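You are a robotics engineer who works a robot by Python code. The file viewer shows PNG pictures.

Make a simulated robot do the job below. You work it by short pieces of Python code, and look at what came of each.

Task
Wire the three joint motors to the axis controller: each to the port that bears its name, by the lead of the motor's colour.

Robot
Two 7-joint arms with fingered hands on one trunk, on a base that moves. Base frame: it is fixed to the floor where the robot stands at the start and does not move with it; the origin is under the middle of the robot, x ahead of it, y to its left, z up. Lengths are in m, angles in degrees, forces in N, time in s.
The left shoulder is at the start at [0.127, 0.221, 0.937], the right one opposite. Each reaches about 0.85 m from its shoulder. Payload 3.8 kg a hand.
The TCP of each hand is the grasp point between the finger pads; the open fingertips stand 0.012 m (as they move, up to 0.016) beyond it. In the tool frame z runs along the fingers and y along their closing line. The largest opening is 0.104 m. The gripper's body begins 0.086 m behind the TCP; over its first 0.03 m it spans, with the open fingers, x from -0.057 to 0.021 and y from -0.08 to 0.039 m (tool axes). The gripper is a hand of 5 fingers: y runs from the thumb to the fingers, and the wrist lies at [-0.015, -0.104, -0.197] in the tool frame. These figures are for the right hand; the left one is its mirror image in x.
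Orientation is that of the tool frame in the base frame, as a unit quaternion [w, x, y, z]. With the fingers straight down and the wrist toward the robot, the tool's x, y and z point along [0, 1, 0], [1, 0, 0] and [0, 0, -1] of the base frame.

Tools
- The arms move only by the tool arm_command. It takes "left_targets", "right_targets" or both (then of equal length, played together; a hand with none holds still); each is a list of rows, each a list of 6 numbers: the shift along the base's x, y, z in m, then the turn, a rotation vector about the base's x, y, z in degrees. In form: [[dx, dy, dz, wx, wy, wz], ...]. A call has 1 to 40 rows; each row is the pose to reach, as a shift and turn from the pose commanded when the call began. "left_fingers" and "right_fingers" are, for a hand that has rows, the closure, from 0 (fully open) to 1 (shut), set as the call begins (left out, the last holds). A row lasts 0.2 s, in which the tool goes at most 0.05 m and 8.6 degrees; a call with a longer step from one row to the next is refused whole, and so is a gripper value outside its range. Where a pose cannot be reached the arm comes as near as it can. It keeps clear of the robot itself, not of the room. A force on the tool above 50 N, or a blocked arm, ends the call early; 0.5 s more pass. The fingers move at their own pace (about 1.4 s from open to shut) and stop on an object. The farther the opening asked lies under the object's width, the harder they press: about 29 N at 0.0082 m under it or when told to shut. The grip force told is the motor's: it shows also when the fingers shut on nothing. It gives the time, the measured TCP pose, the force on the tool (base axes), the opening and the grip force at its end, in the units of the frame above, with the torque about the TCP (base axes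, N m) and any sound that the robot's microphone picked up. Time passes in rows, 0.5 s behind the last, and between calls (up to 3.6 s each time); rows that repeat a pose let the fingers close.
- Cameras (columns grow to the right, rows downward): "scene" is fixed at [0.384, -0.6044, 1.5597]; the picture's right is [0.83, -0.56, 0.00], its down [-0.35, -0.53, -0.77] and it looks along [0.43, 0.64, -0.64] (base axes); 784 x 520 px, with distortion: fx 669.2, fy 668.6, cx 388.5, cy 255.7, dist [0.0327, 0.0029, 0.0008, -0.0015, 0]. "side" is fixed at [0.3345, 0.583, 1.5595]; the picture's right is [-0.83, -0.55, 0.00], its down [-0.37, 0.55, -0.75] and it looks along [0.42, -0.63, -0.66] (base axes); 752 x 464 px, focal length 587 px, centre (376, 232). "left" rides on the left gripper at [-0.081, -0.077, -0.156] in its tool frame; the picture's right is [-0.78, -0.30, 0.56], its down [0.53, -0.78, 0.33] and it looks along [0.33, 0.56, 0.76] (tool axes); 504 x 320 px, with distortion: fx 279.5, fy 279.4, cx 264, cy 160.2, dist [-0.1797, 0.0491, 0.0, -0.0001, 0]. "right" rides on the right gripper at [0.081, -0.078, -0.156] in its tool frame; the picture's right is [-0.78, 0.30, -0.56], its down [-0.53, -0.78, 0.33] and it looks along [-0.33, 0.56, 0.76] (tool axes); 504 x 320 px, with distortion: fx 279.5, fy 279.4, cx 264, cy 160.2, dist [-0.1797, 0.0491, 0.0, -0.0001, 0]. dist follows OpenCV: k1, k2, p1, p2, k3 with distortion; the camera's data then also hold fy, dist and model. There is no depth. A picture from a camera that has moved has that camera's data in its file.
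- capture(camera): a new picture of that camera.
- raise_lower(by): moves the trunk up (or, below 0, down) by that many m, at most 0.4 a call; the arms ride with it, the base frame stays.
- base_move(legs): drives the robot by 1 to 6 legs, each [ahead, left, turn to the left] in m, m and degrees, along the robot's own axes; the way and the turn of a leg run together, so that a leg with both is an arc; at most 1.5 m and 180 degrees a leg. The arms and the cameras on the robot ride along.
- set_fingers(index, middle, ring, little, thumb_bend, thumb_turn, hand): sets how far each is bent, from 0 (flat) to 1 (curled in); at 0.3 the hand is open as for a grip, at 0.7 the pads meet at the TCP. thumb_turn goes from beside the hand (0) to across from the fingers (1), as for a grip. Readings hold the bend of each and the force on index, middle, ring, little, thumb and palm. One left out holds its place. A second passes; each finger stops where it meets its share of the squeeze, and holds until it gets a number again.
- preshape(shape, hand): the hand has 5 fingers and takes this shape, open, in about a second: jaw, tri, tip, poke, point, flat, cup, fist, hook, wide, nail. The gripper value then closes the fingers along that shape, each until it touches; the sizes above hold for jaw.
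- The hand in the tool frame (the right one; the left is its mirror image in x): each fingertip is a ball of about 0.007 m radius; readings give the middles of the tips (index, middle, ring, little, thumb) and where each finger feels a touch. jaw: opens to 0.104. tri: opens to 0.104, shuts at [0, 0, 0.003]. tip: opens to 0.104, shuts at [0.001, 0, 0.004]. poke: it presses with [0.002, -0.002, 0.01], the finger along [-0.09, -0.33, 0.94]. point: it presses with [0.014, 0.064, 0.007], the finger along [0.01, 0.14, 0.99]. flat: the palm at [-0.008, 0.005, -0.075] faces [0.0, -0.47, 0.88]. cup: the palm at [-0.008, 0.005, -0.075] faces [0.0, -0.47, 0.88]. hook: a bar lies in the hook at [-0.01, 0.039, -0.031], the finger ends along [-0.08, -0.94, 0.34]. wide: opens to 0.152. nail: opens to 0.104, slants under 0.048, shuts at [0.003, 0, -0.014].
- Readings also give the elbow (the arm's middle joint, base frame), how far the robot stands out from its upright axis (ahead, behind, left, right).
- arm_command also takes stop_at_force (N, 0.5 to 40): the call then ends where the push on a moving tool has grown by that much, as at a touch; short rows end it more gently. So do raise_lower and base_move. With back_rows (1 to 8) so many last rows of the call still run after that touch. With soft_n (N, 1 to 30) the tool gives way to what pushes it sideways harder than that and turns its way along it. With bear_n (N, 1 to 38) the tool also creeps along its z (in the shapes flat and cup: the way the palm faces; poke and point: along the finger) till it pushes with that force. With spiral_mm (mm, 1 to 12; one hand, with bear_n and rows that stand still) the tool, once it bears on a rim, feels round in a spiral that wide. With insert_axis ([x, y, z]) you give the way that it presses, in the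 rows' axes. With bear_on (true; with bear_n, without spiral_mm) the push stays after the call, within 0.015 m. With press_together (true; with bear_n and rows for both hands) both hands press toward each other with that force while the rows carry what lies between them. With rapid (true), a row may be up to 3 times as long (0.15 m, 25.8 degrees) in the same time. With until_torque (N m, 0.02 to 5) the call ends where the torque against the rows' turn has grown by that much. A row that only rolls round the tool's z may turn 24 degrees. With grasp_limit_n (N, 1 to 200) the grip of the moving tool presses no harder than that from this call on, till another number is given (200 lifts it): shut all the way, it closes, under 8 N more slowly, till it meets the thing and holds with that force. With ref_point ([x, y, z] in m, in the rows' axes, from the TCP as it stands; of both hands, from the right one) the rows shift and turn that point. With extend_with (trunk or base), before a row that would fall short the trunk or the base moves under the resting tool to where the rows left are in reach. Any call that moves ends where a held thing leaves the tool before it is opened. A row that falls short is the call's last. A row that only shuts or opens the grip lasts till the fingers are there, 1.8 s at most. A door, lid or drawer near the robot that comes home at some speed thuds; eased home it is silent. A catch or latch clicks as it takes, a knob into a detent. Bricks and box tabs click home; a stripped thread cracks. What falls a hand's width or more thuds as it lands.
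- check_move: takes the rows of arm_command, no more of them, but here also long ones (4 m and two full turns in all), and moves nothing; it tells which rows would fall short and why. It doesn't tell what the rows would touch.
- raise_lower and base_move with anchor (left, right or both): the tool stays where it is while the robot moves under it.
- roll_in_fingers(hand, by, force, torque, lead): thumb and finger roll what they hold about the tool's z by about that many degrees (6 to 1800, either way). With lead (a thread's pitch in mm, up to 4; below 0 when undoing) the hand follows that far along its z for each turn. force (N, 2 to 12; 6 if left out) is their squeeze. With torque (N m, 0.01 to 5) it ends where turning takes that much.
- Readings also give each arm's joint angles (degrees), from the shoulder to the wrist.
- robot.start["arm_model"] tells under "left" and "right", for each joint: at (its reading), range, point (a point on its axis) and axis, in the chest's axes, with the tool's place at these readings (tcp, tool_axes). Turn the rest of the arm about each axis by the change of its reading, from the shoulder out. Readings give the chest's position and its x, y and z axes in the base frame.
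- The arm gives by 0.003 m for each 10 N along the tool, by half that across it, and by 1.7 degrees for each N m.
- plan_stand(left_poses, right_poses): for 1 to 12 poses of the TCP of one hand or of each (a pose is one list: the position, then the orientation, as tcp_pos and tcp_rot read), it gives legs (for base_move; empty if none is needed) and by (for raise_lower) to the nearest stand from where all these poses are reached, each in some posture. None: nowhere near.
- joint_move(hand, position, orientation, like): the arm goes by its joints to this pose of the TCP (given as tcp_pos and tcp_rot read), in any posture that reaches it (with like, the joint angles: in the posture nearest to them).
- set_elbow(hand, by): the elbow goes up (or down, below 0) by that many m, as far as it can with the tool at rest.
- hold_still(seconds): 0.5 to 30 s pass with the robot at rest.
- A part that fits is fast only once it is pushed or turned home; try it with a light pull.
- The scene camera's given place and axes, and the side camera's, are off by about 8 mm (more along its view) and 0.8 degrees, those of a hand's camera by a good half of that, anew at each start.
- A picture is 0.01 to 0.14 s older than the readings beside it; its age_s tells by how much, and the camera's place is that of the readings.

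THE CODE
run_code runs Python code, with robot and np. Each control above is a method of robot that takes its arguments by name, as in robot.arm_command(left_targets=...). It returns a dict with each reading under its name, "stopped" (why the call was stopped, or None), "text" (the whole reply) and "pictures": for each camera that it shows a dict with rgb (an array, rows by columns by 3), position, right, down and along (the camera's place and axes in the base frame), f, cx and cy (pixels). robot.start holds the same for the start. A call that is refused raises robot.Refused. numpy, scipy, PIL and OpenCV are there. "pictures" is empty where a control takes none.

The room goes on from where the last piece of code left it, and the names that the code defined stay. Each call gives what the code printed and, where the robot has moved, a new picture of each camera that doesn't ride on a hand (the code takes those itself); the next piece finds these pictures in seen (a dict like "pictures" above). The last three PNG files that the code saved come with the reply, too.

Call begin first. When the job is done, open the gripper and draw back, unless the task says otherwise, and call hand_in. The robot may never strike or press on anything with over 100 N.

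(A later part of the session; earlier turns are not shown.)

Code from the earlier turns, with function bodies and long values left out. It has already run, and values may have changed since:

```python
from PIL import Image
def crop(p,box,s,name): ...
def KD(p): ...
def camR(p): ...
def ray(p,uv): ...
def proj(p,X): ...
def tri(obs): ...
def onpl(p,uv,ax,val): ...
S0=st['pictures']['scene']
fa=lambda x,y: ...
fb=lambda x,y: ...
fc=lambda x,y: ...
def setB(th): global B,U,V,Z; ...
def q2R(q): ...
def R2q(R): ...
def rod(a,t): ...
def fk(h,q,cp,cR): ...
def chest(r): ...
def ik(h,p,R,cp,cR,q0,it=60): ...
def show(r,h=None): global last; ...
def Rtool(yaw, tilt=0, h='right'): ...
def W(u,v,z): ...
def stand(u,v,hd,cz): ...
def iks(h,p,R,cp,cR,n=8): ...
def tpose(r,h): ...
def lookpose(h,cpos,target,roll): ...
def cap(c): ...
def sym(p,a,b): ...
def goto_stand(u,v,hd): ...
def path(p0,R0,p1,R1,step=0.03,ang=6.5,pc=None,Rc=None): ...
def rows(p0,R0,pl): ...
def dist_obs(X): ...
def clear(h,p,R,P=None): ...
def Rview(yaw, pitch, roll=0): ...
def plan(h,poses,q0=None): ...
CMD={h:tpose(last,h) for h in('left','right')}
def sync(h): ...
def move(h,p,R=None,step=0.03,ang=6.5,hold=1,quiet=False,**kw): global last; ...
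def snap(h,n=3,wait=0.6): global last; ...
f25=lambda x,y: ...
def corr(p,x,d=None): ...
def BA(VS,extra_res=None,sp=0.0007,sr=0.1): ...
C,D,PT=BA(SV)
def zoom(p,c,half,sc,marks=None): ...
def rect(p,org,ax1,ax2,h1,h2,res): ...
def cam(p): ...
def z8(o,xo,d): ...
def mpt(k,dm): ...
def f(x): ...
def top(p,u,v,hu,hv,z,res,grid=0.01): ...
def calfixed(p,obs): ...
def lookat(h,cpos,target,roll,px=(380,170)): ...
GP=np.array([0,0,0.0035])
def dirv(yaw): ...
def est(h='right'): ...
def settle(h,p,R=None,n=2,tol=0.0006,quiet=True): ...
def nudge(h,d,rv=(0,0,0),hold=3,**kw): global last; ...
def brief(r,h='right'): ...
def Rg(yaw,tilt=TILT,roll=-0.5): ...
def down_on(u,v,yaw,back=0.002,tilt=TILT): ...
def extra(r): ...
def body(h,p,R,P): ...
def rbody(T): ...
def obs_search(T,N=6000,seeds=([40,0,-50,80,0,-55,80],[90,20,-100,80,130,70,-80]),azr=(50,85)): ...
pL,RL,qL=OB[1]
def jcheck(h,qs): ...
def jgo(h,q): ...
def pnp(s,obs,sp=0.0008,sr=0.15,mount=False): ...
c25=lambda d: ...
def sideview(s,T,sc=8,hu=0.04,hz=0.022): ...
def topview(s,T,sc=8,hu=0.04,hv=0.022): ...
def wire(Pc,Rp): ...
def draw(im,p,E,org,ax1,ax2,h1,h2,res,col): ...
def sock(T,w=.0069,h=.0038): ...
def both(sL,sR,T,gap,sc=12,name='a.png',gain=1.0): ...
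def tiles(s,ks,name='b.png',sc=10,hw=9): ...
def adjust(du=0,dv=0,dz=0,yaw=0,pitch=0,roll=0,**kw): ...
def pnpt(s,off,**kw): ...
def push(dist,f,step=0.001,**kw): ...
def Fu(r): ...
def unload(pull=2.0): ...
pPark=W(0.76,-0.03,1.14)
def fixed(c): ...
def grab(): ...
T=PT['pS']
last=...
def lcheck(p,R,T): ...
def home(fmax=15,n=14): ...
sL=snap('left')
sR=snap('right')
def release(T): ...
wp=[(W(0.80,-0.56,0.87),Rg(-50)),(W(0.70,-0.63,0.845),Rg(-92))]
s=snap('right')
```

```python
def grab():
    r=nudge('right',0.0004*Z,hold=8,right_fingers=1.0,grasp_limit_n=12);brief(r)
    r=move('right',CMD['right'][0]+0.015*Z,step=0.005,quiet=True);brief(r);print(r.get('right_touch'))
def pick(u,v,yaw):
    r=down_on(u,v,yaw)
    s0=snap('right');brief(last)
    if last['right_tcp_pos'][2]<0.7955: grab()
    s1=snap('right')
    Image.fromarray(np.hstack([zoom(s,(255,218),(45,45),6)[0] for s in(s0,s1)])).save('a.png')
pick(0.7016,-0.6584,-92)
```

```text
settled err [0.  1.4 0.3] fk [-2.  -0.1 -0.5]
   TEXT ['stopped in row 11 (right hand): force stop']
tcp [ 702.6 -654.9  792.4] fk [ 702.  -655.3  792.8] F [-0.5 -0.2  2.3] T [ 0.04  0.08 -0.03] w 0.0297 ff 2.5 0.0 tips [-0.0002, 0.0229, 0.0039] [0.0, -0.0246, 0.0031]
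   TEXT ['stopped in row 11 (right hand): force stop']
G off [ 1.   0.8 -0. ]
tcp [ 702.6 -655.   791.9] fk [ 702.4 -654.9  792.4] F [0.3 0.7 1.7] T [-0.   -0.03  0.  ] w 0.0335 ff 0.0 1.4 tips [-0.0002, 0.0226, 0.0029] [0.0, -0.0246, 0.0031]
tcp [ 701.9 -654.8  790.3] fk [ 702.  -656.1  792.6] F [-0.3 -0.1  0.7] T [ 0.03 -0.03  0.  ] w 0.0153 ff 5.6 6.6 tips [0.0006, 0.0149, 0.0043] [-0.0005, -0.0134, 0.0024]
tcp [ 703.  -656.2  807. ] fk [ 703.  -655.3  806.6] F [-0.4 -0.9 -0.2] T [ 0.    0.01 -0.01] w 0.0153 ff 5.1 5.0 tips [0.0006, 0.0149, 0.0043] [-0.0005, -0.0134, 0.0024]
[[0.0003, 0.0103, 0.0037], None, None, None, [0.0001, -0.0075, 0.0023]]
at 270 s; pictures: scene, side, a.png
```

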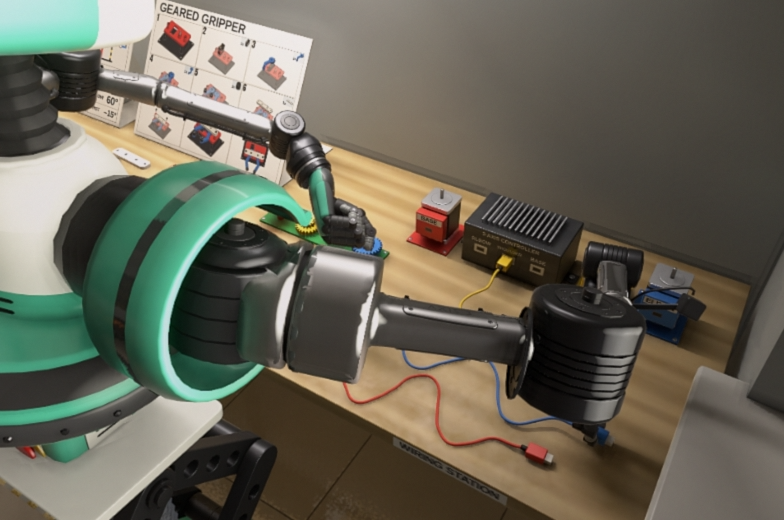

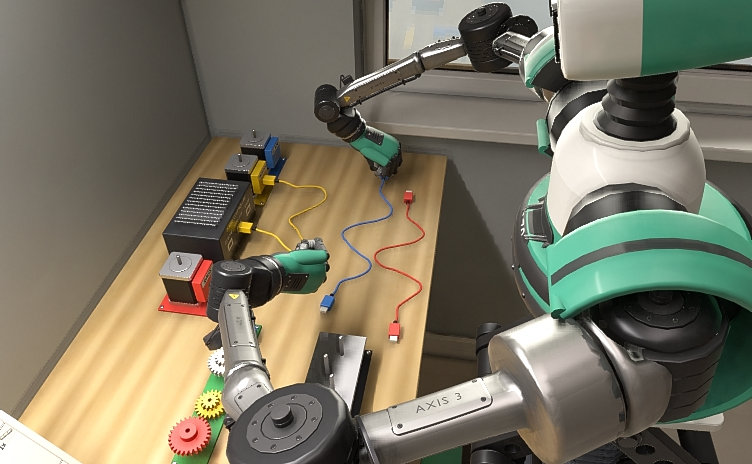

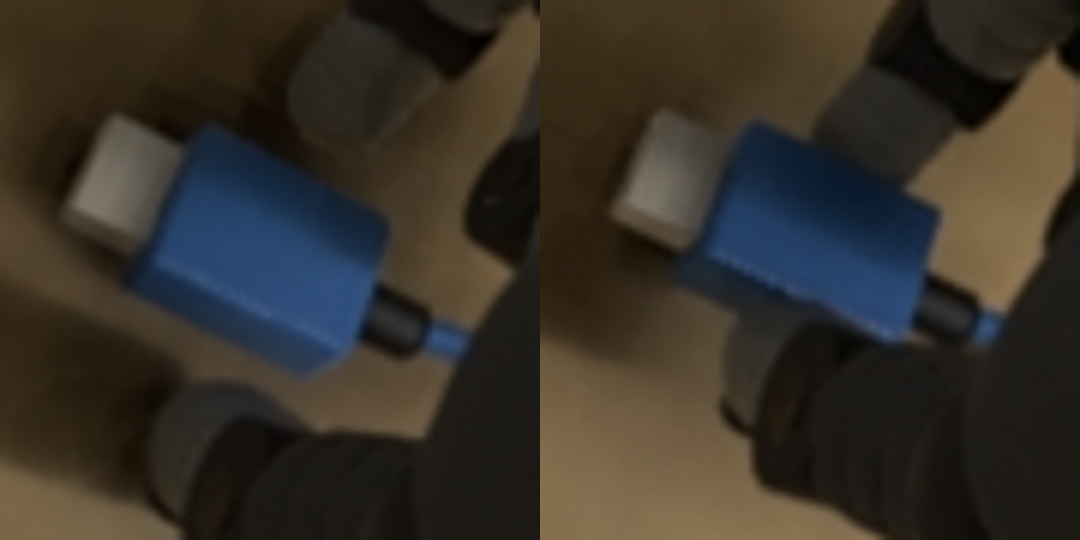

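```python
r=nudge('right',[0,0,0],hold=5,right_fingers=1.0,grasp_limit_n=22);brief(r)
T=PT['mE'];R=Rg(0);G=T+W(-0.043,0,0.003);p=G-R@GP
wp=[(W(0.72,-0.655,0.865),Rg(-80)),(W(0.86,-0.665,0.865),Rg(-20)),(p,R)];plan('right',wp)
for a in wp:
    r=move('right',*a,step=0.012,ang=5,quiet=True);brief(r)
pO=pL+W(-0.02,-0.04,0.012);lcheck(pO,RL,T)
plan('left',[(pO+W(0,0.04,0.03),RL),(pO,RL)])
```

```text
tcp [ 702.8 -656.1  806.7] fk [ 702.6 -655.6  806.3] F [-0.3 -0.2  0.9] T [ 0.   -0.01  0.01] w 0.013 ff 8.9 8.9 tips [0.0006, 0.0149, 0.0043] [-0.0005, -0.0134, 0.0024]
[ 0.72  -0.655  0.865] err 0.000 margin 7 clear 0.036 [  93.   69. -106.   85.  -96.  108.   11.] [ 0.51 -0.64  1.16]
[ 0.86  -0.665  0.865] err 0.000 margin 9 clear 0.019 [  94.   61. -109.   80. -122.   88.  -40.] [ 0.54 -0.62  1.17]
[ 0.907 -0.665  0.825] err 0.000 margin 35 clear 0.021 [  88.   58. -106.   72. -128.   71.  -56.] [ 0.55 -0.61  1.15]
tcp [ 719.6 -652.8  864. ] fk [ 719.2 -654.4  865. ] F [-0.9  0.3 -1.2] T [-0.   -0.01  0.01] w 0.013 ff 8.9 8.9 tips [0.0006, 0.0149, 0.0043] [-0.0005, -0.0134, 0.0024]
tcp [ 859.9 -664.8  864.1] fk [ 859.4 -665.7  864.9] F [-0.1 -0.9  0.1] T [ 0.01  0.   -0.02] w 0.0132 ff 9.5 9.6 tips [-0.0001, 0.0139, 0.0041] [-0.0005, -0.0134, 0.0024]
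tcp [ 908.1 -664.9  824.7] fk [ 906.6 -667.   824.9] F [-1.1 -0.6  0.1] T [ 0.   -0.01 -0.03] w 0.0132 ff 9.5 9.6 tips [-0.0001, 0.0139, 0.0041] [-0.0005, -0.0134, 0.0024]
cam [ 0.865 -0.294  0.917] e 0.000 m 13 cl 0.058 dh 0.063 [ 81. -10. -98.  48. -31.  47. -13.]
[ 0.805 -0.436  0.947] err 0.000 margin 24 clear 0.059 [ 83.   1. -94.  62. -38.  46.  -7.] [0.66 0.03 1.11]
[ 0.805 -0.476  0.917] err 0.000 margin 13 clear 0.058 [ 77. -10. -92.  48. -41.  49. -10.] [ 0.64 -0.02  1.09]
at 278 s; pictures: scene, side
```

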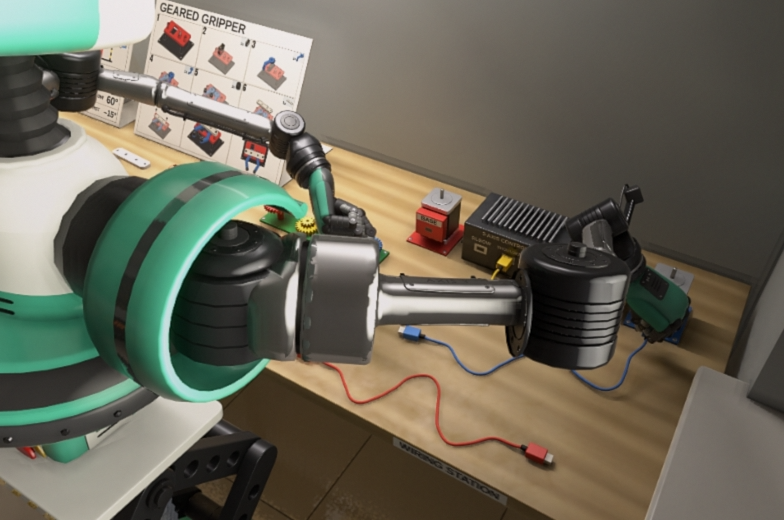

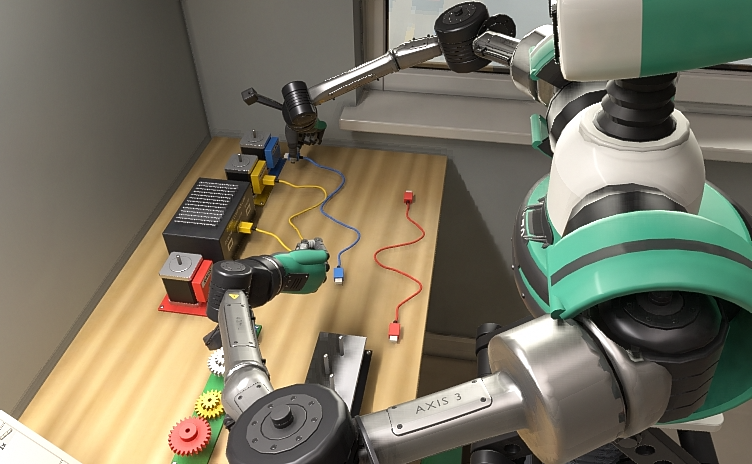

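```python
r=move('left',pO+W(0,0.04,0.03),RL,step=0.025,quiet=True);r=move('left',pO,RL,step=0.008,stop_at_force=5,quiet=True);brief(r,'left')
sL=snap('left');sR=snap('right');brief(last)
both(sL,sR,T,0.018,gain=1.3);tiles(sL,['pB','yFL','bFL','bFR','mE','shY','shB'],'c.png');tiles(sR,['shB','bFL','bBL','yFR','shY','bFR'])
```

```text
tcp [ 804.4 -475.3  917.8] fk [ 803.3 -474.9  918.5] F [-0.4 -0.1 -0.4] T [ 0.   -0.01 -0.02] w 0.0958 ff 0.0 0.0 tips [-0.0067, -0.0046, -0.0581] [-0.02, 0.0187, -0.0202]
tcp [ 907.  -665.2  824.9] fk [ 905.7 -664.7  825.6] F [ 1.  -0.4  0.3] T [ 0.   -0.04 -0.04] w 0.0132 ff 9.5 9.7 tips [-0.0001, 0.0139, 0.0041] [-0.0005, -0.0134, 0.0024]
at 283 s; pictures: scene, side, a.png, c.png, b.png
```

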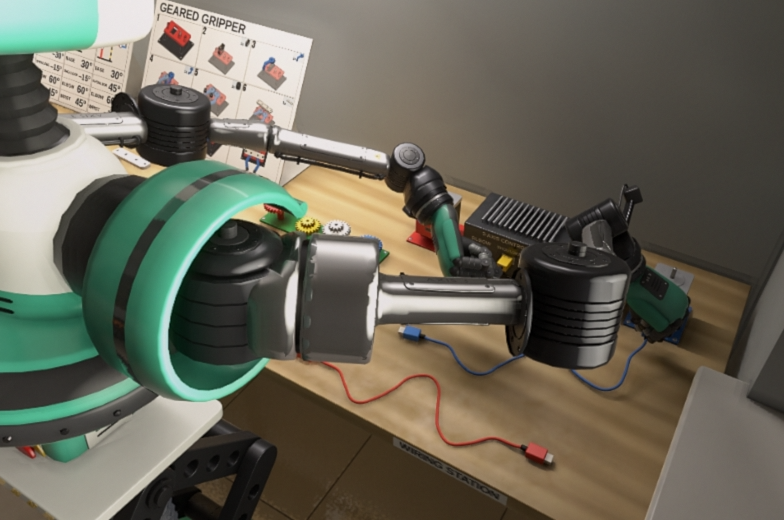

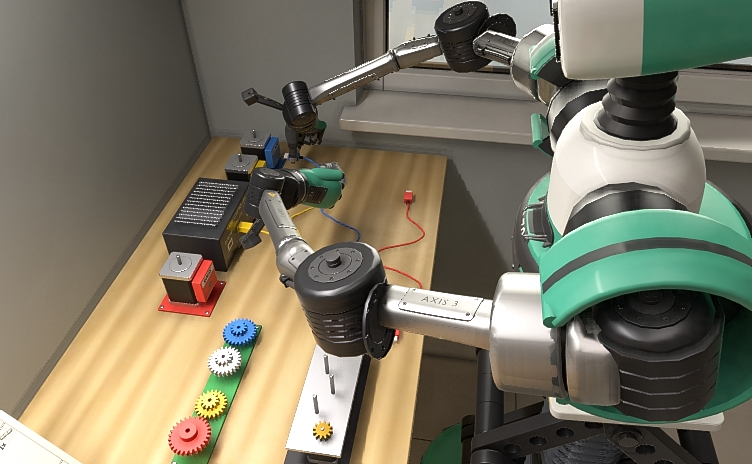

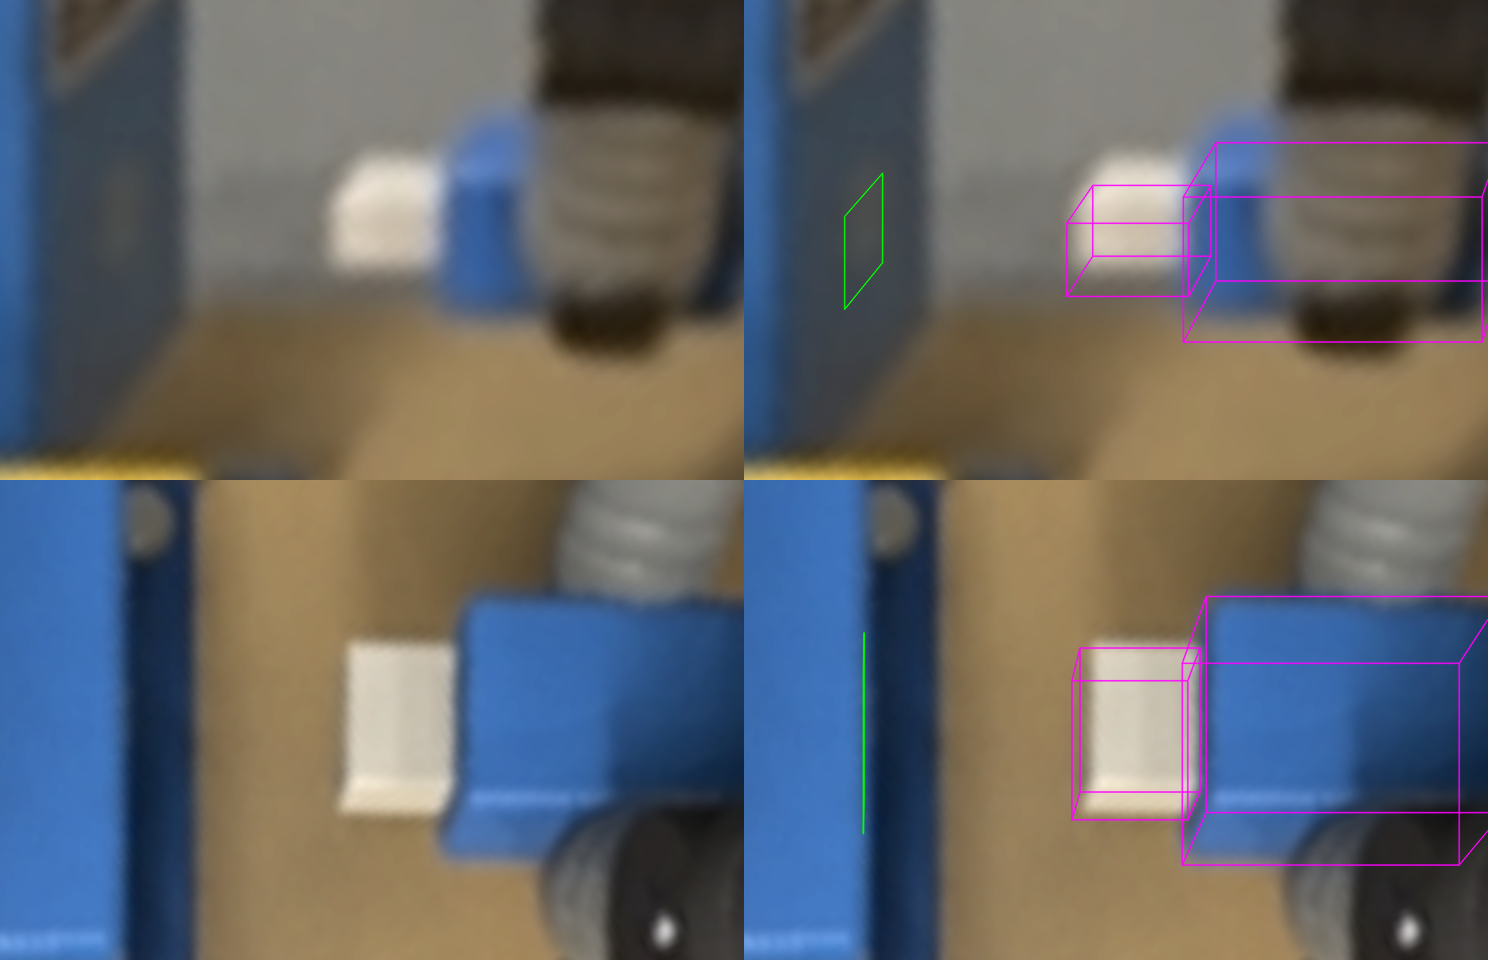

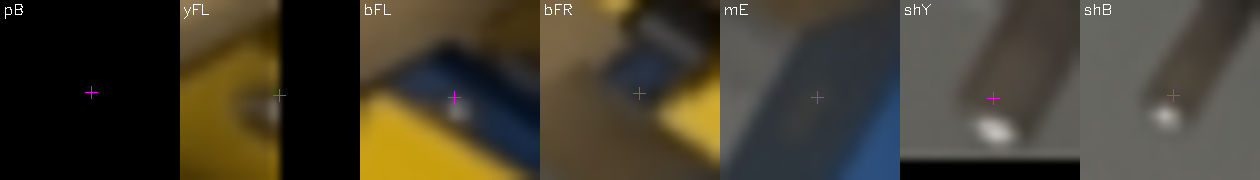

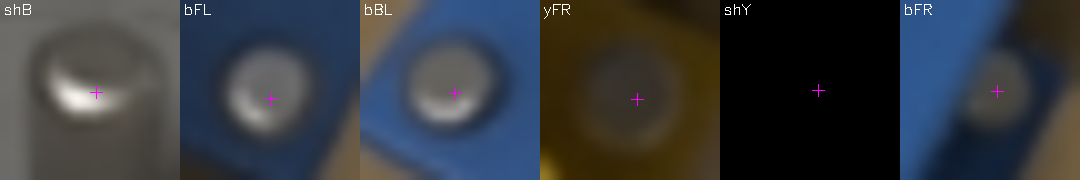

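```python
T=W(0.9503,-0.6648,0.8198)
r=adjust(du=14,yaw=0.8,stop_at_force=3)
r=push(0.011,3.5)
sL=snap('left');sR=snap('right');brief(last);both(sL,sR,T,-0.003,gain=1.3);tiles(sR,['shB','bFL','bBL','yFR'])
```

```text
tcp [ 920.4 -666.1  825.6] fk [ 919.4 -665.5  825.2] F [-0.1  0.  -0.3] T [-0.01  0.    0.  ] w 0.0132 ff 9.4 9.5 tips [-0.0001, 0.0139, 0.0041] [-0.0005, -0.0134, 0.0024]
   TEXT ['stopped in row 10 (right hand): force stop']
tcp [ 927.5 -666.5  823.5] fk [ 926.9 -666.2  825.4] F [-0.3  0.3 -0.1] T [ 0.02 -0.02 -0.04] w 0.0132 ff 17.1 17.2 tips [0.0003, 0.0141, 0.004] [-0.0005, -0.0134, 0.0024]
   TEXT ['stopped in row 10 (right hand): force stop']
tcp [ 927.2 -666.6  823.8] fk [ 926.7 -665.5  825.3] F [-2.1 -0.   0. ] T [0.04 0.01 0.02] w 0.0133 ff 9.4 10.1 tips [0.0003, 0.0141, 0.004] [0.0002, -0.0144, 0.0028]
at 289 s; pictures: scene, side, a.png, b.png
```

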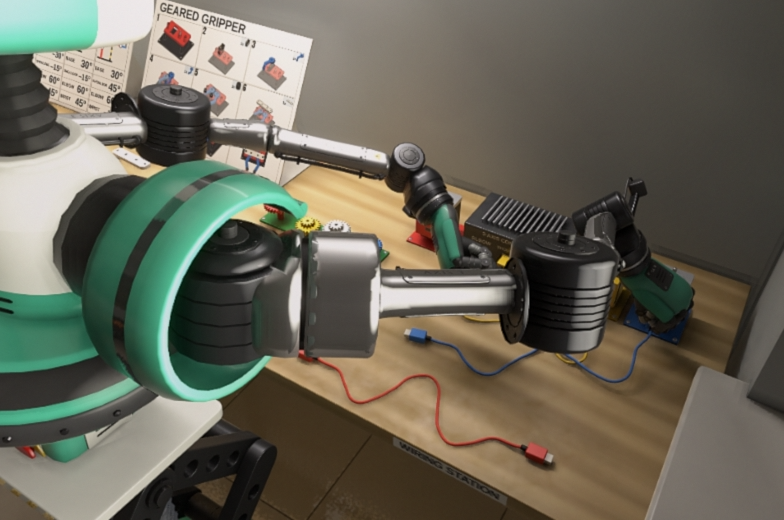

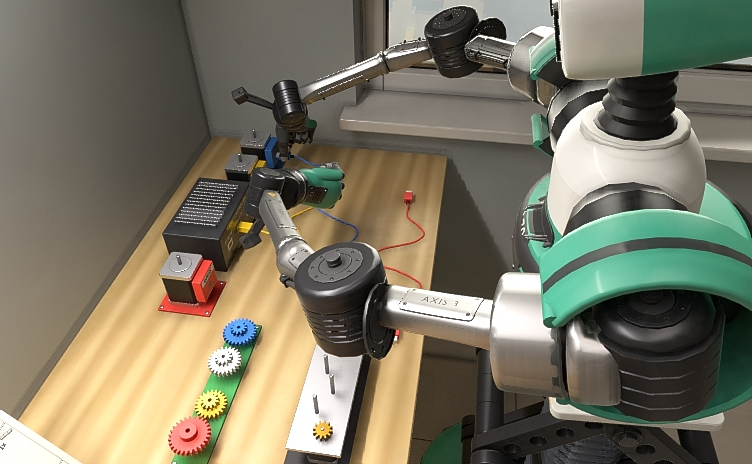

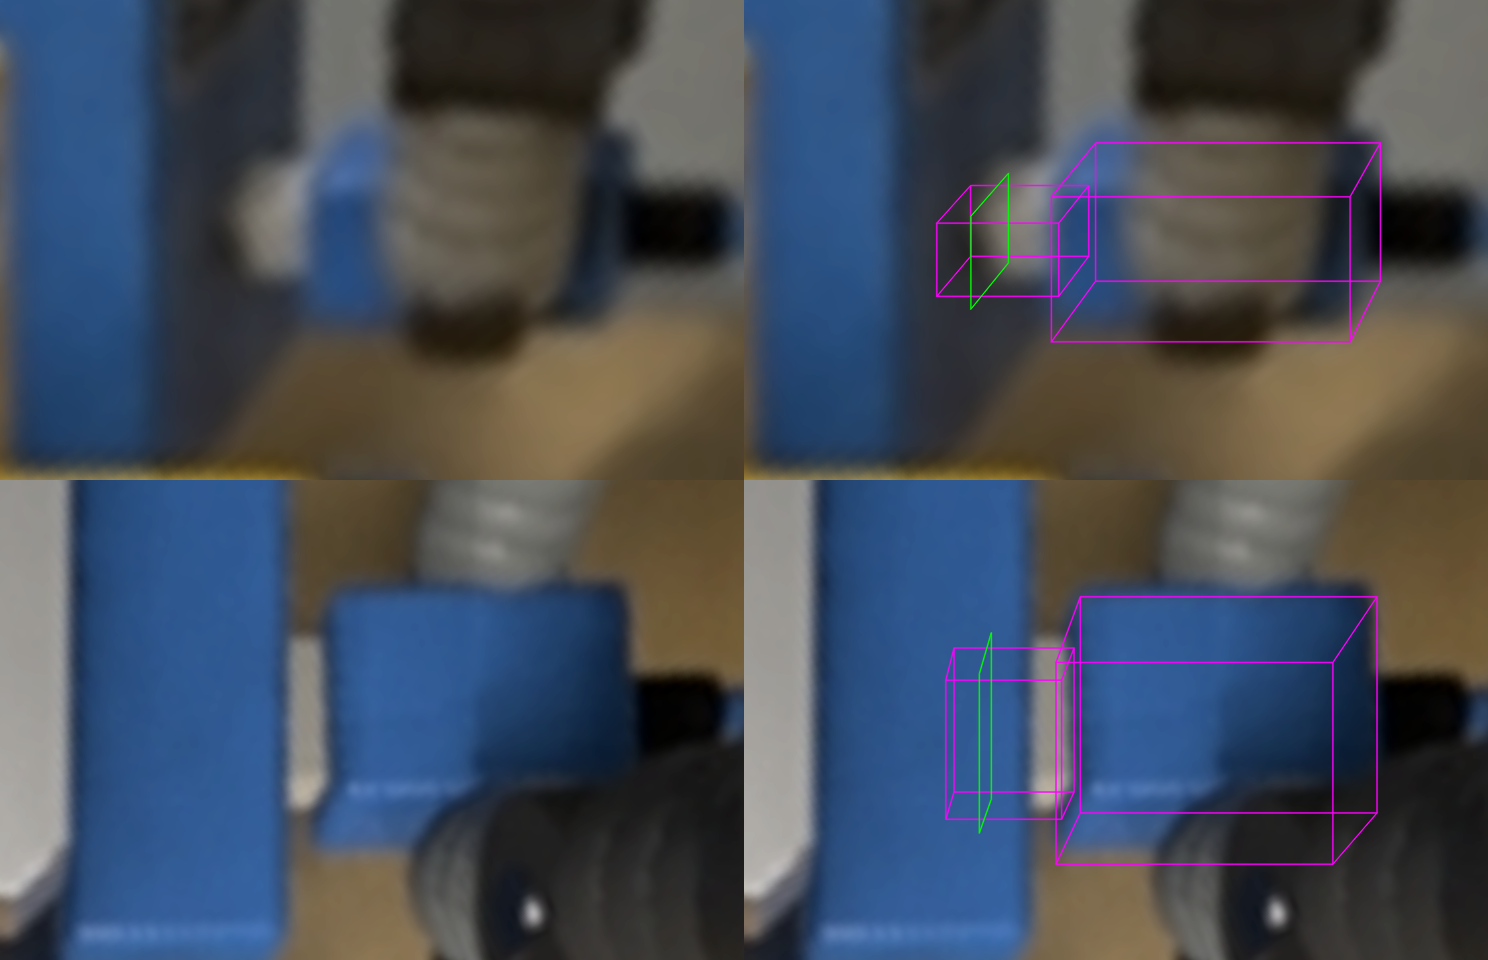

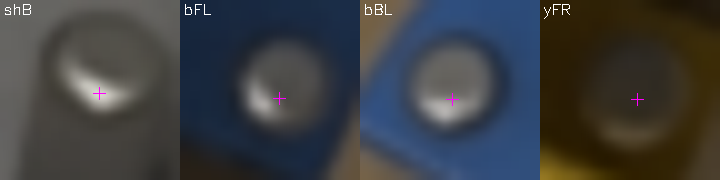

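```python
r=adjust(dv=0.7)
r=nudge('right',0.002*U);brief(r)
ok=home();print(ok)
sL=snap('left');sR=snap('right');brief(last);both(sL,sR,T,-0.010,sc=8,name='b.png',gain=1.3)
if ok: release(T)
```

```text
tcp [ 928.5 -665.4  825.6] fk [ 926.9 -664.1  825.4] F [-3.6 -0.8  0.2] T [-0.01  0.02 -0.05] w 0.0126 ff 10.0 9.6 tips [0.0012, 0.0135, 0.0047] [0.0007, -0.013, 0.0029]
tcp [ 928.  -664.5  825.9] fk [ 928.1 -664.   825.9] F [-4.4  0.2 -0.6] T [ 0.02  0.01 -0.02] w 0.0133 ff 20.2 20.2 tips [0.0001, 0.014, 0.0031] [0.0002, -0.0129, 0.0029]
tcp [ 928.  -664.3  825.9] fk [ 927.8 -664.2  825.9] F [-4.2 -1.  -0.7] T [-0.02  0.02 -0.04] w 0.0121 ff 26.4 26.6 tips [0.0012, 0.0141, 0.003] [0.0004, -0.0127, 0.0025]
[ 928.3 -664.2  825.7] [-6.   0.8  0.4] 26.6
[ 931.3 -665.4  824.5] [-7.5 -1.3  0.8] 26.5
[ 931.4 -665.8  824.3] [-7.8  0.2  1.2] 26.6
[ 931.6 -665.7  824. ] [-9.1  0.6  0.2] 26.6
[ 931.5 -666.9  825.1] [-12.3  -0.1   0.4] 26.4
[ 934.3 -664.4  824.5] [-8.9  1.   0.5] 27.6
   TEXT ['heard: snap']
tcp [ 934.2 -664.5  824.4] fk [ 934.5 -664.5  826.2] F [-10.1   0.4   0. ] T [-0.01  0.04  0.02] w 0.0119 ff 26.9 28.5 tips [-0.0003, 0.0139, 0.0032] [0.0003, -0.0122, 0.0026]
True
tcp [ 934.3 -664.4  824.4] fk [ 934.2 -664.7  826.2] F [-10.5   1.1   0.2] T [ 0.03  0.03 -0.02] w 0.0119 ff 26.9 28.4 tips [-0.0003, 0.0139, 0.0032] [0.0003, -0.0122, 0.0026]
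-6.7 934.0 | -4.7 935.1 | -2.4 934.8 | -1.5 934.6 | 2.1 933.4 | 
tcp [ 933.8 -663.7  824.4] fk [ 934.8 -665.4  825.9] F [-1.  3.  1.] T [-0.01 -0.04  0.05] w 0.0115 ff 25.9 28.4 tips [0.0, 0.0139, 0.003] [0.0017, -0.0125, 0.003]
tcp [ 933.9 -665.   824.1] fk [ 934.8 -666.4  825. ] F [0.3 1.7 0.6] T [ 0.01  0.03 -0.01] w 0.0278 ff 0.0 0.0 tips [0.0011, 0.0187, 0.0042] [0.0002, -0.0209, 0.0028]
tcp [ 925.3 -664.1  855.4] fk [ 926.6 -665.7  855.1] F [-0.3 -0.6 -0.1] T [ 0.    0.01 -0.01] w 0.0278 ff 0.0 0.0 tips [0.0011, 0.0187, 0.0042] [0.0002, -0.0209, 0.0028]
at 307 s; pictures: scene, side, b.png, a.png
```

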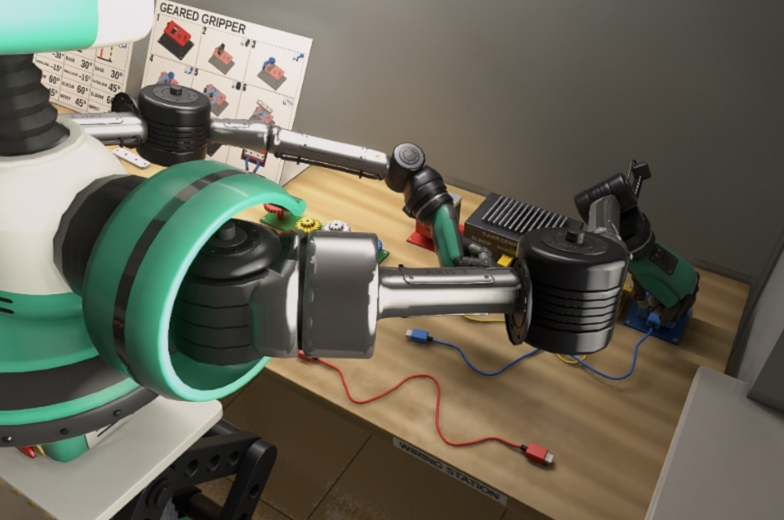

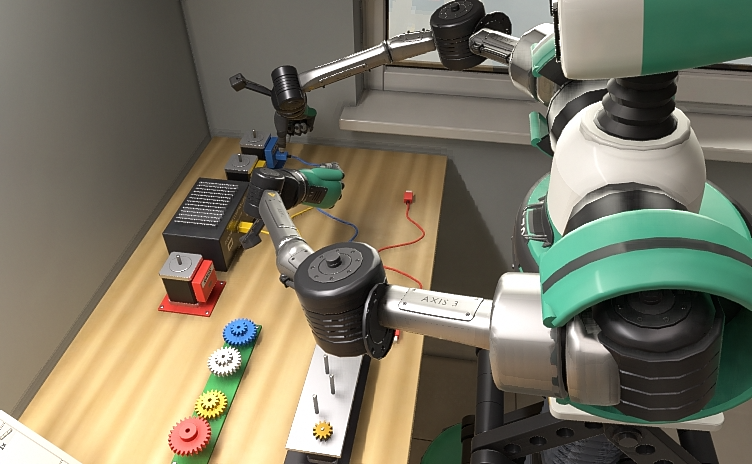

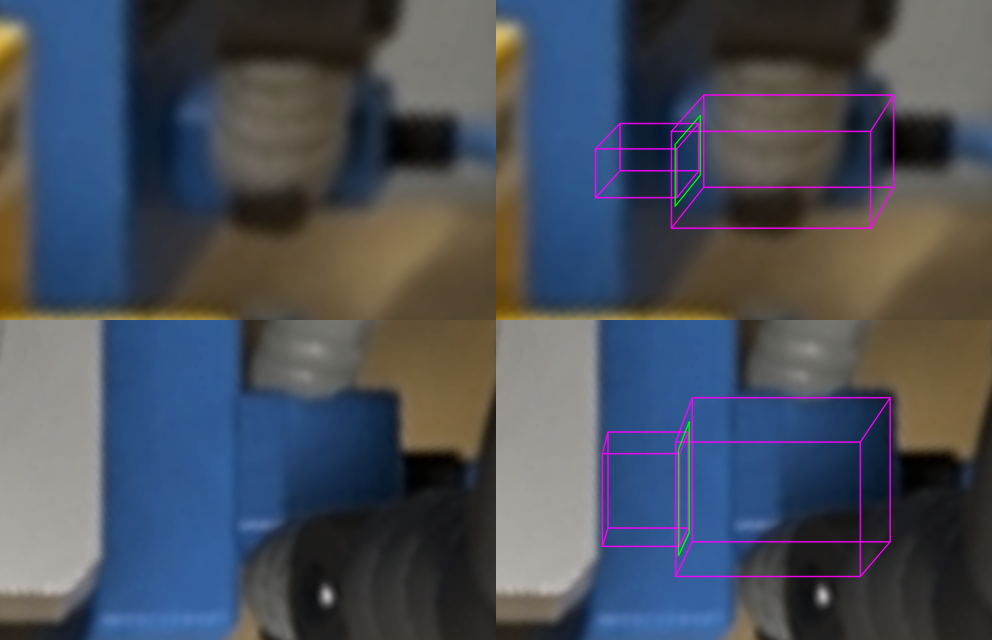

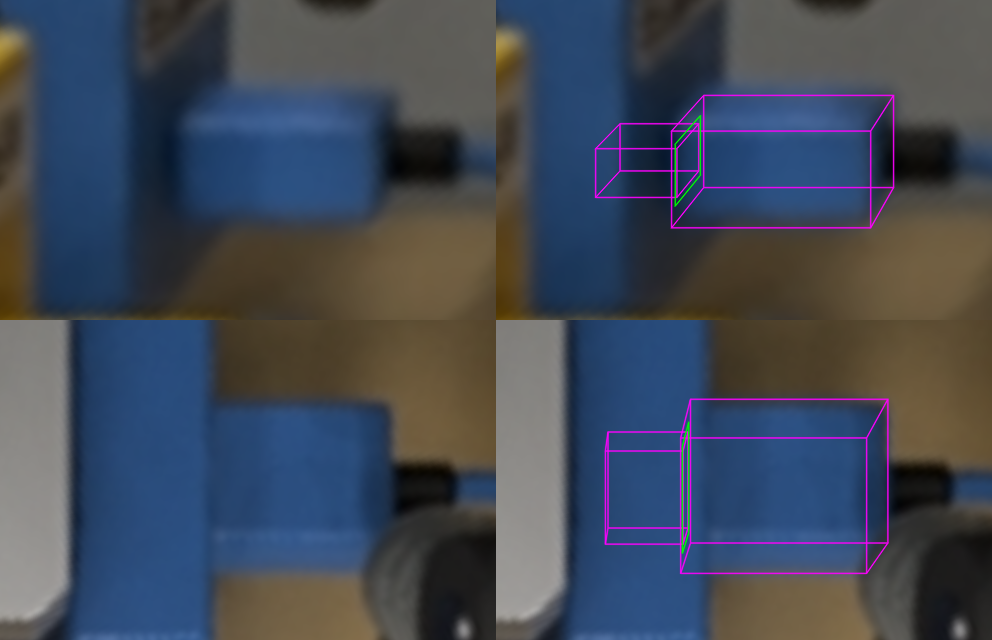

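```python
r=move('left',CMD['left'][0]+W(0,0.06,0.06),RL,step=0.02,quiet=True);r=move('left',pPark,RL,quiet=True)
r=move('right',CMD['right'][0]+W(-0.03,0.02,0.03),quiet=True)
sd=fixed('side');Image.fromarray(top(cam(sd),0.76,-0.45,0.2,0.3,0.786,0.0005,0.025)).save('b.png')
b=onpl(cam(S0),(419,334),2,0.7915)@B;print(b)
wp=[(W(0.80,-0.50,0.88),Rg(40)),(W(b[0],b[1]-0.025,0.85),Rg(90))];plan('right',wp+[(W(b[0],b[1],0.792),Rg(90))])
```

```text
[ 0.7418 -0.3629  0.7915]
[ 0.8  -0.5   0.88] err 0.000 margin 20 clear 0.042 [  84.   80.  -98.  124. -143.   72.  -68.] [ 0.45 -0.66  1.16]
[ 0.742 -0.388  0.85 ] err 0.000 margin 12 clear 0.037 [  69.   84.  -91.  132. -144.   44. -106.] [ 0.43 -0.67  1.16]
[ 0.742 -0.363  0.792] err 0.000 margin 7 clear -0.008 [  57.   76.  -88.  127. -157.   44.  -98.] [ 0.46 -0.66  1.12]
at 314 s; pictures: scene, side, b.png
```

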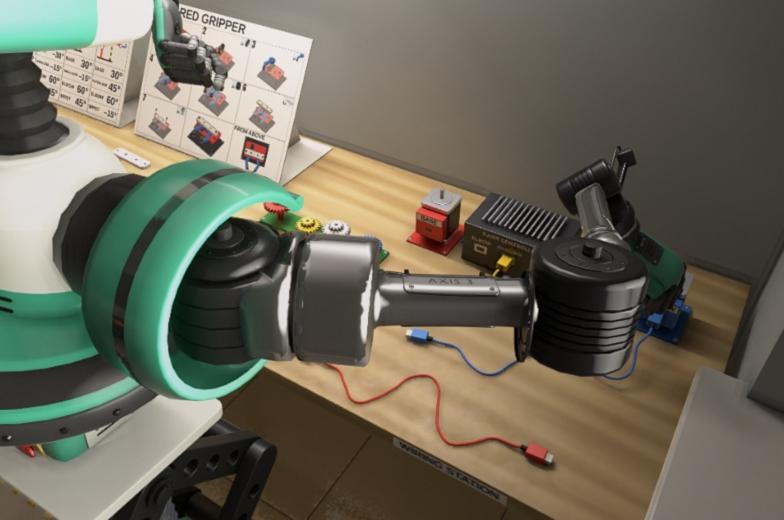

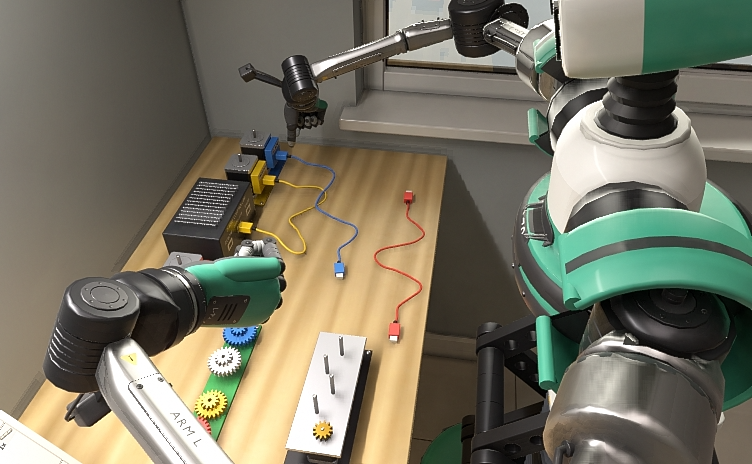

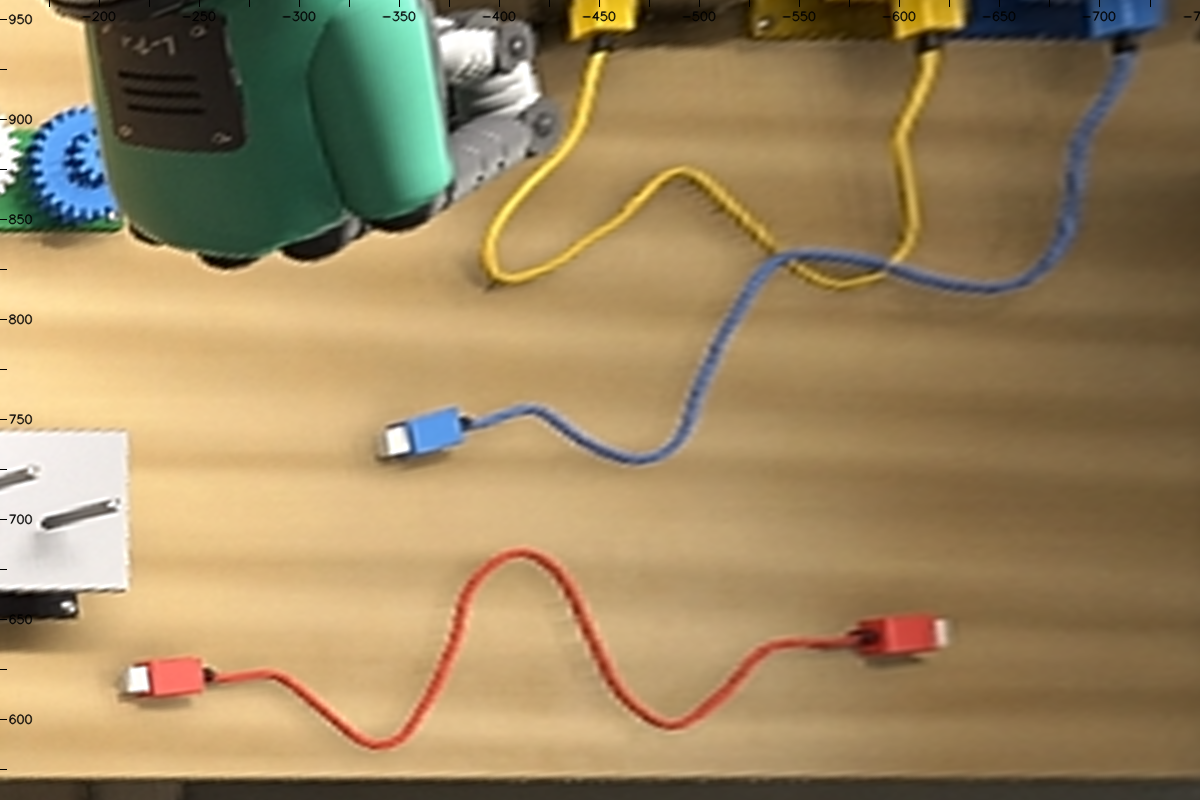

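```python
wp=[(W(0.81,-0.47,0.88),Rg(40)),(W(0.747,-0.385,0.845),Rg(100))];plan('right',wp+[(W(b[0],b[1],0.792),Rg(100))])
for a in wp:r=move('right',*a,quiet=True,right_fingers=0.70)
s=snap('right');show(last,'right')
Image.fromarray(top(cam(s),0.742,-0.363,0.04,0.05,0.7915,0.000125)).save('a.png')
c=robot.check_move(right_targets=rows(*CMD['right'],path(*CMD['right'],W(b[0],b[1],0.79),Rg(100),0.02)));print(c['text'])
```

```text
[ 0.81 -0.47  0.88] err 0.000 margin 21 clear 0.048 [  87.   74. -100.  123. -143.   76.  -65.] [ 0.48 -0.65  1.16]
[ 0.747 -0.385  0.845] err 0.000 margin 15 clear 0.038 [  70.   84.  -92.  128. -133.   37. -123.] [ 0.43 -0.67  1.16]
[ 0.742 -0.363  0.792] err 0.000 margin 16 clear -0.008 [  59.   77.  -89.  124. -148.   36. -113.] [ 0.45 -0.66  1.13]
t 318.5 stopped None
right uvz [ 0.7495 -0.3841  0.8456] F [0.4798 0.3314 0.8   ] T [-0.0124 -0.0273 -0.03  ] w 0.0329 g 0.1 ff [0.1, 0.0, 0.1, 0.0, 0.0, 0.0]
   q [83.4, 83.2, -105.4, 127.8, -133.3, 35.8, -122.0] elbow [ 0.4365 -0.6679  1.1608]
every row is in reach
right fingertips at the last pose, as now bent (base frame): [[0.842, -0.009, 0.787], [0.832, -0.04, 0.835], [0.84, -0.056, 0.841], [0.845, -0.067, 0.844], [0.806, -0.035, 0.789]]
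at 319 s; pictures: scene, side, a.png
```

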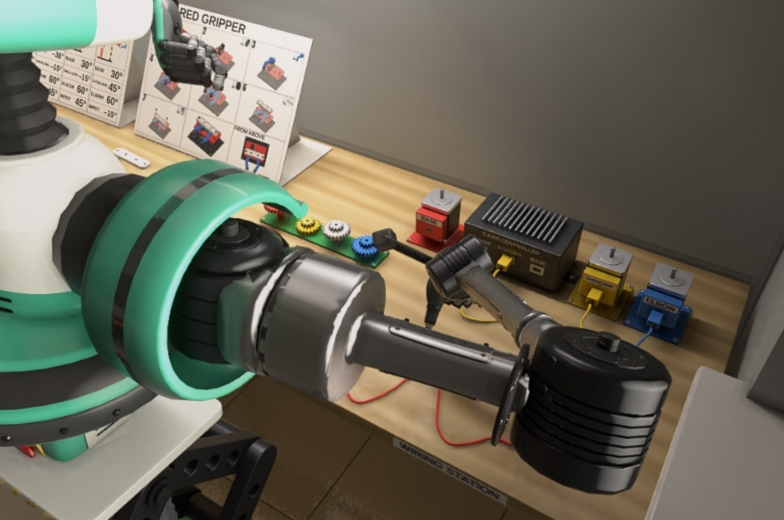

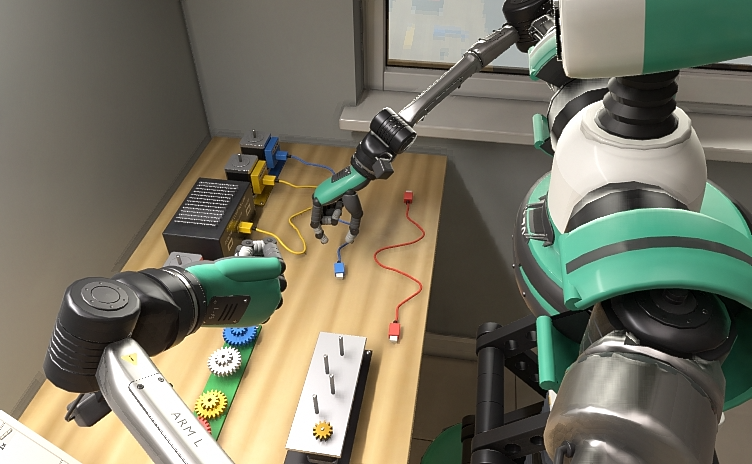

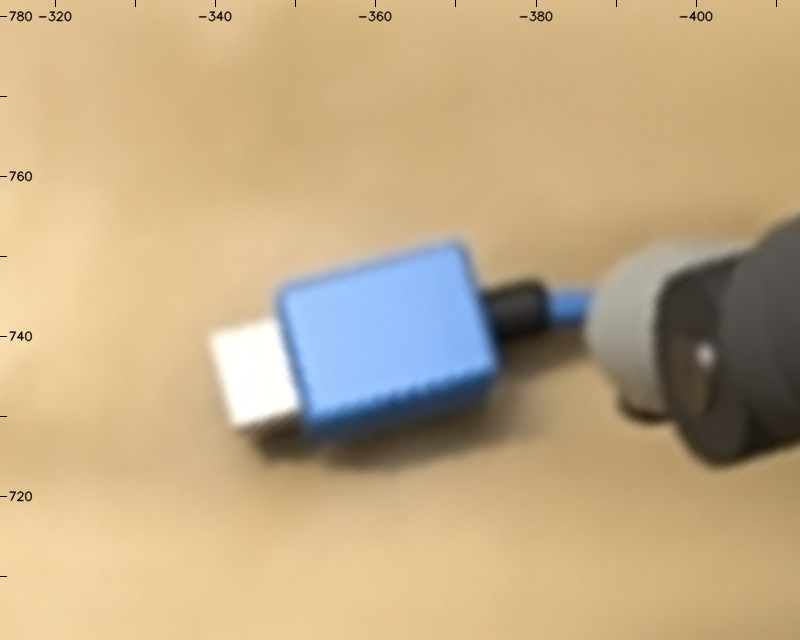

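```python
pick(0.7409,-0.3615,104.7)
```

```text
settled err [-0.9 -0.2 -0.1] fk [-0.5 -0.1 -0.2]
   TEXT ['stopped in row 10 (right hand): force stop']
tcp [ 741.7 -363.6  793.3] fk [ 740.9 -364.1  792.5] F [0.7 0.2 2.3] T [-0.04  0.04  0.  ] w 0.0261 ff 0.8 2.2 tips [-0.0006, 0.0219, 0.0053] [0.0001, -0.0232, 0.0046]
   TEXT ['stopped in row 10 (right hand): force stop']
G off [0.  0.6 0.9]
tcp [ 740.5 -363.6  792. ] fk [ 740.4 -363.4  791.8] F [-0.5  0.2  1.4] T [ 0.01  0.04 -0.03] w 0.0332 ff 0.2 1.5 tips [0.0002, 0.0224, 0.0041] [0.0004, -0.0231, 0.0021]
tcp [ 741.3 -364.9  792.8] fk [ 740.8 -364.3  792.6] F [-0.3 -0.6 -0.3] T [ 0.   -0.02 -0.02] w 0.0145 ff 9.9 10.0 tips [0.0021, 0.0113, 0.0033] [-0.0006, -0.0155, 0.0018]
tcp [ 741.8 -364.5  807.7] fk [ 741.7 -363.6  807. ] F [-0.   0.1  0.2] T [0.03 0.03 0.03] w 0.0144 ff 10.1 10.2 tips [0.0021, 0.0113, 0.0033] [0.001, -0.0147, 0.0009]
[[0.0022, 0.0079, 0.0045], None, None, None, [0.0008, -0.0101, 0.0034]]
at 329 s; pictures: scene, side, a.png
```

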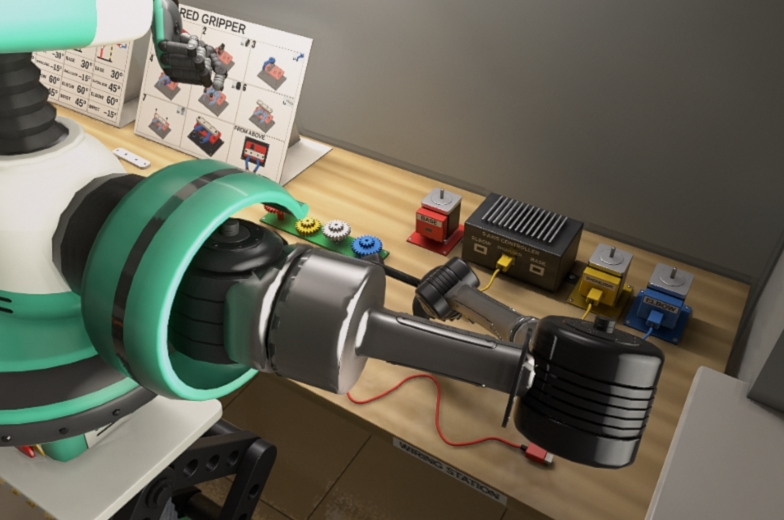

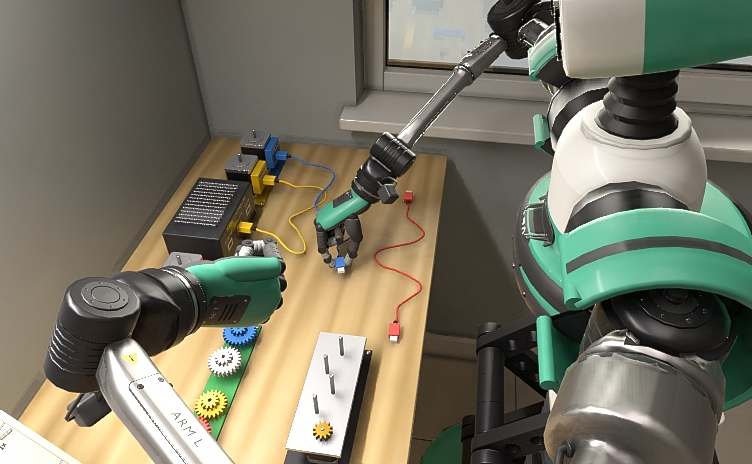

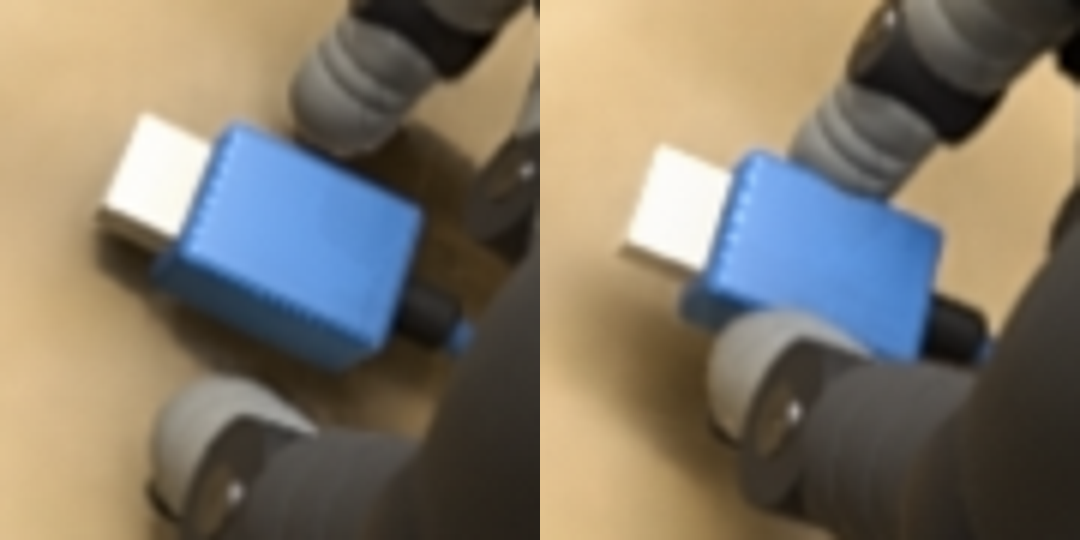

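```python
T=W(0.9503,-0.3631,0.8199);R=Rg(-3);G=T+W(-0.043,0,0.003);p=G-R@GP
wp=[(W(0.77,-0.37,0.87),Rg(80)),(W(0.865,-0.365,0.865),Rg(20)),(p,R)];plan('right',wp)
for a in wp:
    r=move('right',*a,step=0.012,ang=5,quiet=True);brief(r)
pO=pL+W(-0.04,0.217,0.018);lcheck(pO,RL,T)
plan('left',[(pO+W(0,0.03,0.04),RL),(pO,RL)])
r=move('left',pO+W(0,0.03,0.04),RL,step=0.025,quiet=True);r=move('left',pO,RL,step=0.008,stop_at_force=5,quiet=True);brief(r,'left')
sL=snap('left');sR=snap('right');brief(last)
both(sL,sR,T,0.018);tiles(sR,['cL','rFR','rBR','shR'])
```

```text
[ 0.77 -0.37  0.87] err 0.000 margin 13 clear 0.028 [  75.   77.  -92.  131. -145.   56.  -94.] [ 0.46 -0.66  1.15]
[ 0.865 -0.365  0.865] err 0.000 margin 15 clear 0.052 [  92.   42. -106.  103. -131.   92.  -38.] [ 0.61 -0.55  1.16]
[ 0.907 -0.363  0.826] err 0.000 margin 22 clear 0.023 [  91.   25. -111.   77. -118.   93.  -25.] [ 0.65 -0.48  1.15]
tcp [ 769.8 -371.7  868.1] fk [ 770.2 -372.   868.8] F [-0.7  0.4  0.1] T [-0.02 -0.    0.  ] w 0.015 ff 10.5 10.5 tips [0.0004, 0.0112, 0.0039] [0.0021, -0.016, 0.0031]
tcp [ 865.  -365.5  862.9] fk [ 864.4 -365.   862.9] F [-0.3  0.1  0.3] T [0.02 0.01 0.02] w 0.0148 ff 10.5 10.6 tips [0.0004, 0.0112, 0.0039] [0.0015, -0.0146, 0.0024]
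tcp [ 906.6 -364.3  824. ] fk [ 905.4 -363.9  824.1] F [ 0.3 -0.1 -1.2] T [0.02 0.   0.04] w 0.0148 ff 10.6 10.7 tips [0.0004, 0.0112, 0.0039] [0.0015, -0.0146, 0.0024]
cam [ 0.845 -0.037  0.923] e 0.000 m 46 cl 0.017 dh 0.038 [  85.   38. -101.   92.  -31.   49.  -19.]
[ 0.785 -0.189  0.963] err 0.000 margin 38 clear 0.050 [ 78.  45. -86.  97. -41.  57. -10.] [0.59 0.25 1.11]
[ 0.785 -0.219  0.923] err 0.000 margin 49 clear 0.017 [ 73.  39. -86.  92. -45.  54. -11.] [0.6  0.22 1.09]
tcp [ 783.1 -218.5  922.3] fk [ 782.8 -218.6  921.2] F [-0.5  0.3 -0.1] T [ 0.03  0.03 -0.03] w 0.0958 ff 0.0 0.0 tips [-0.0067, -0.0046, -0.0581] [-0.02, 0.0187, -0.0202]
tcp [ 907.1 -364.5  824.3] fk [ 906.  -363.1  825. ] F [-0.   0.2  0.4] T [0.   0.05 0.01] w 0.014 ff 11.2 10.9 tips [0.0004, 0.0112, 0.0039] [-0.0013, -0.0149, 0.0032]
at 345 s; pictures: scene, side, a.png, b.png
```

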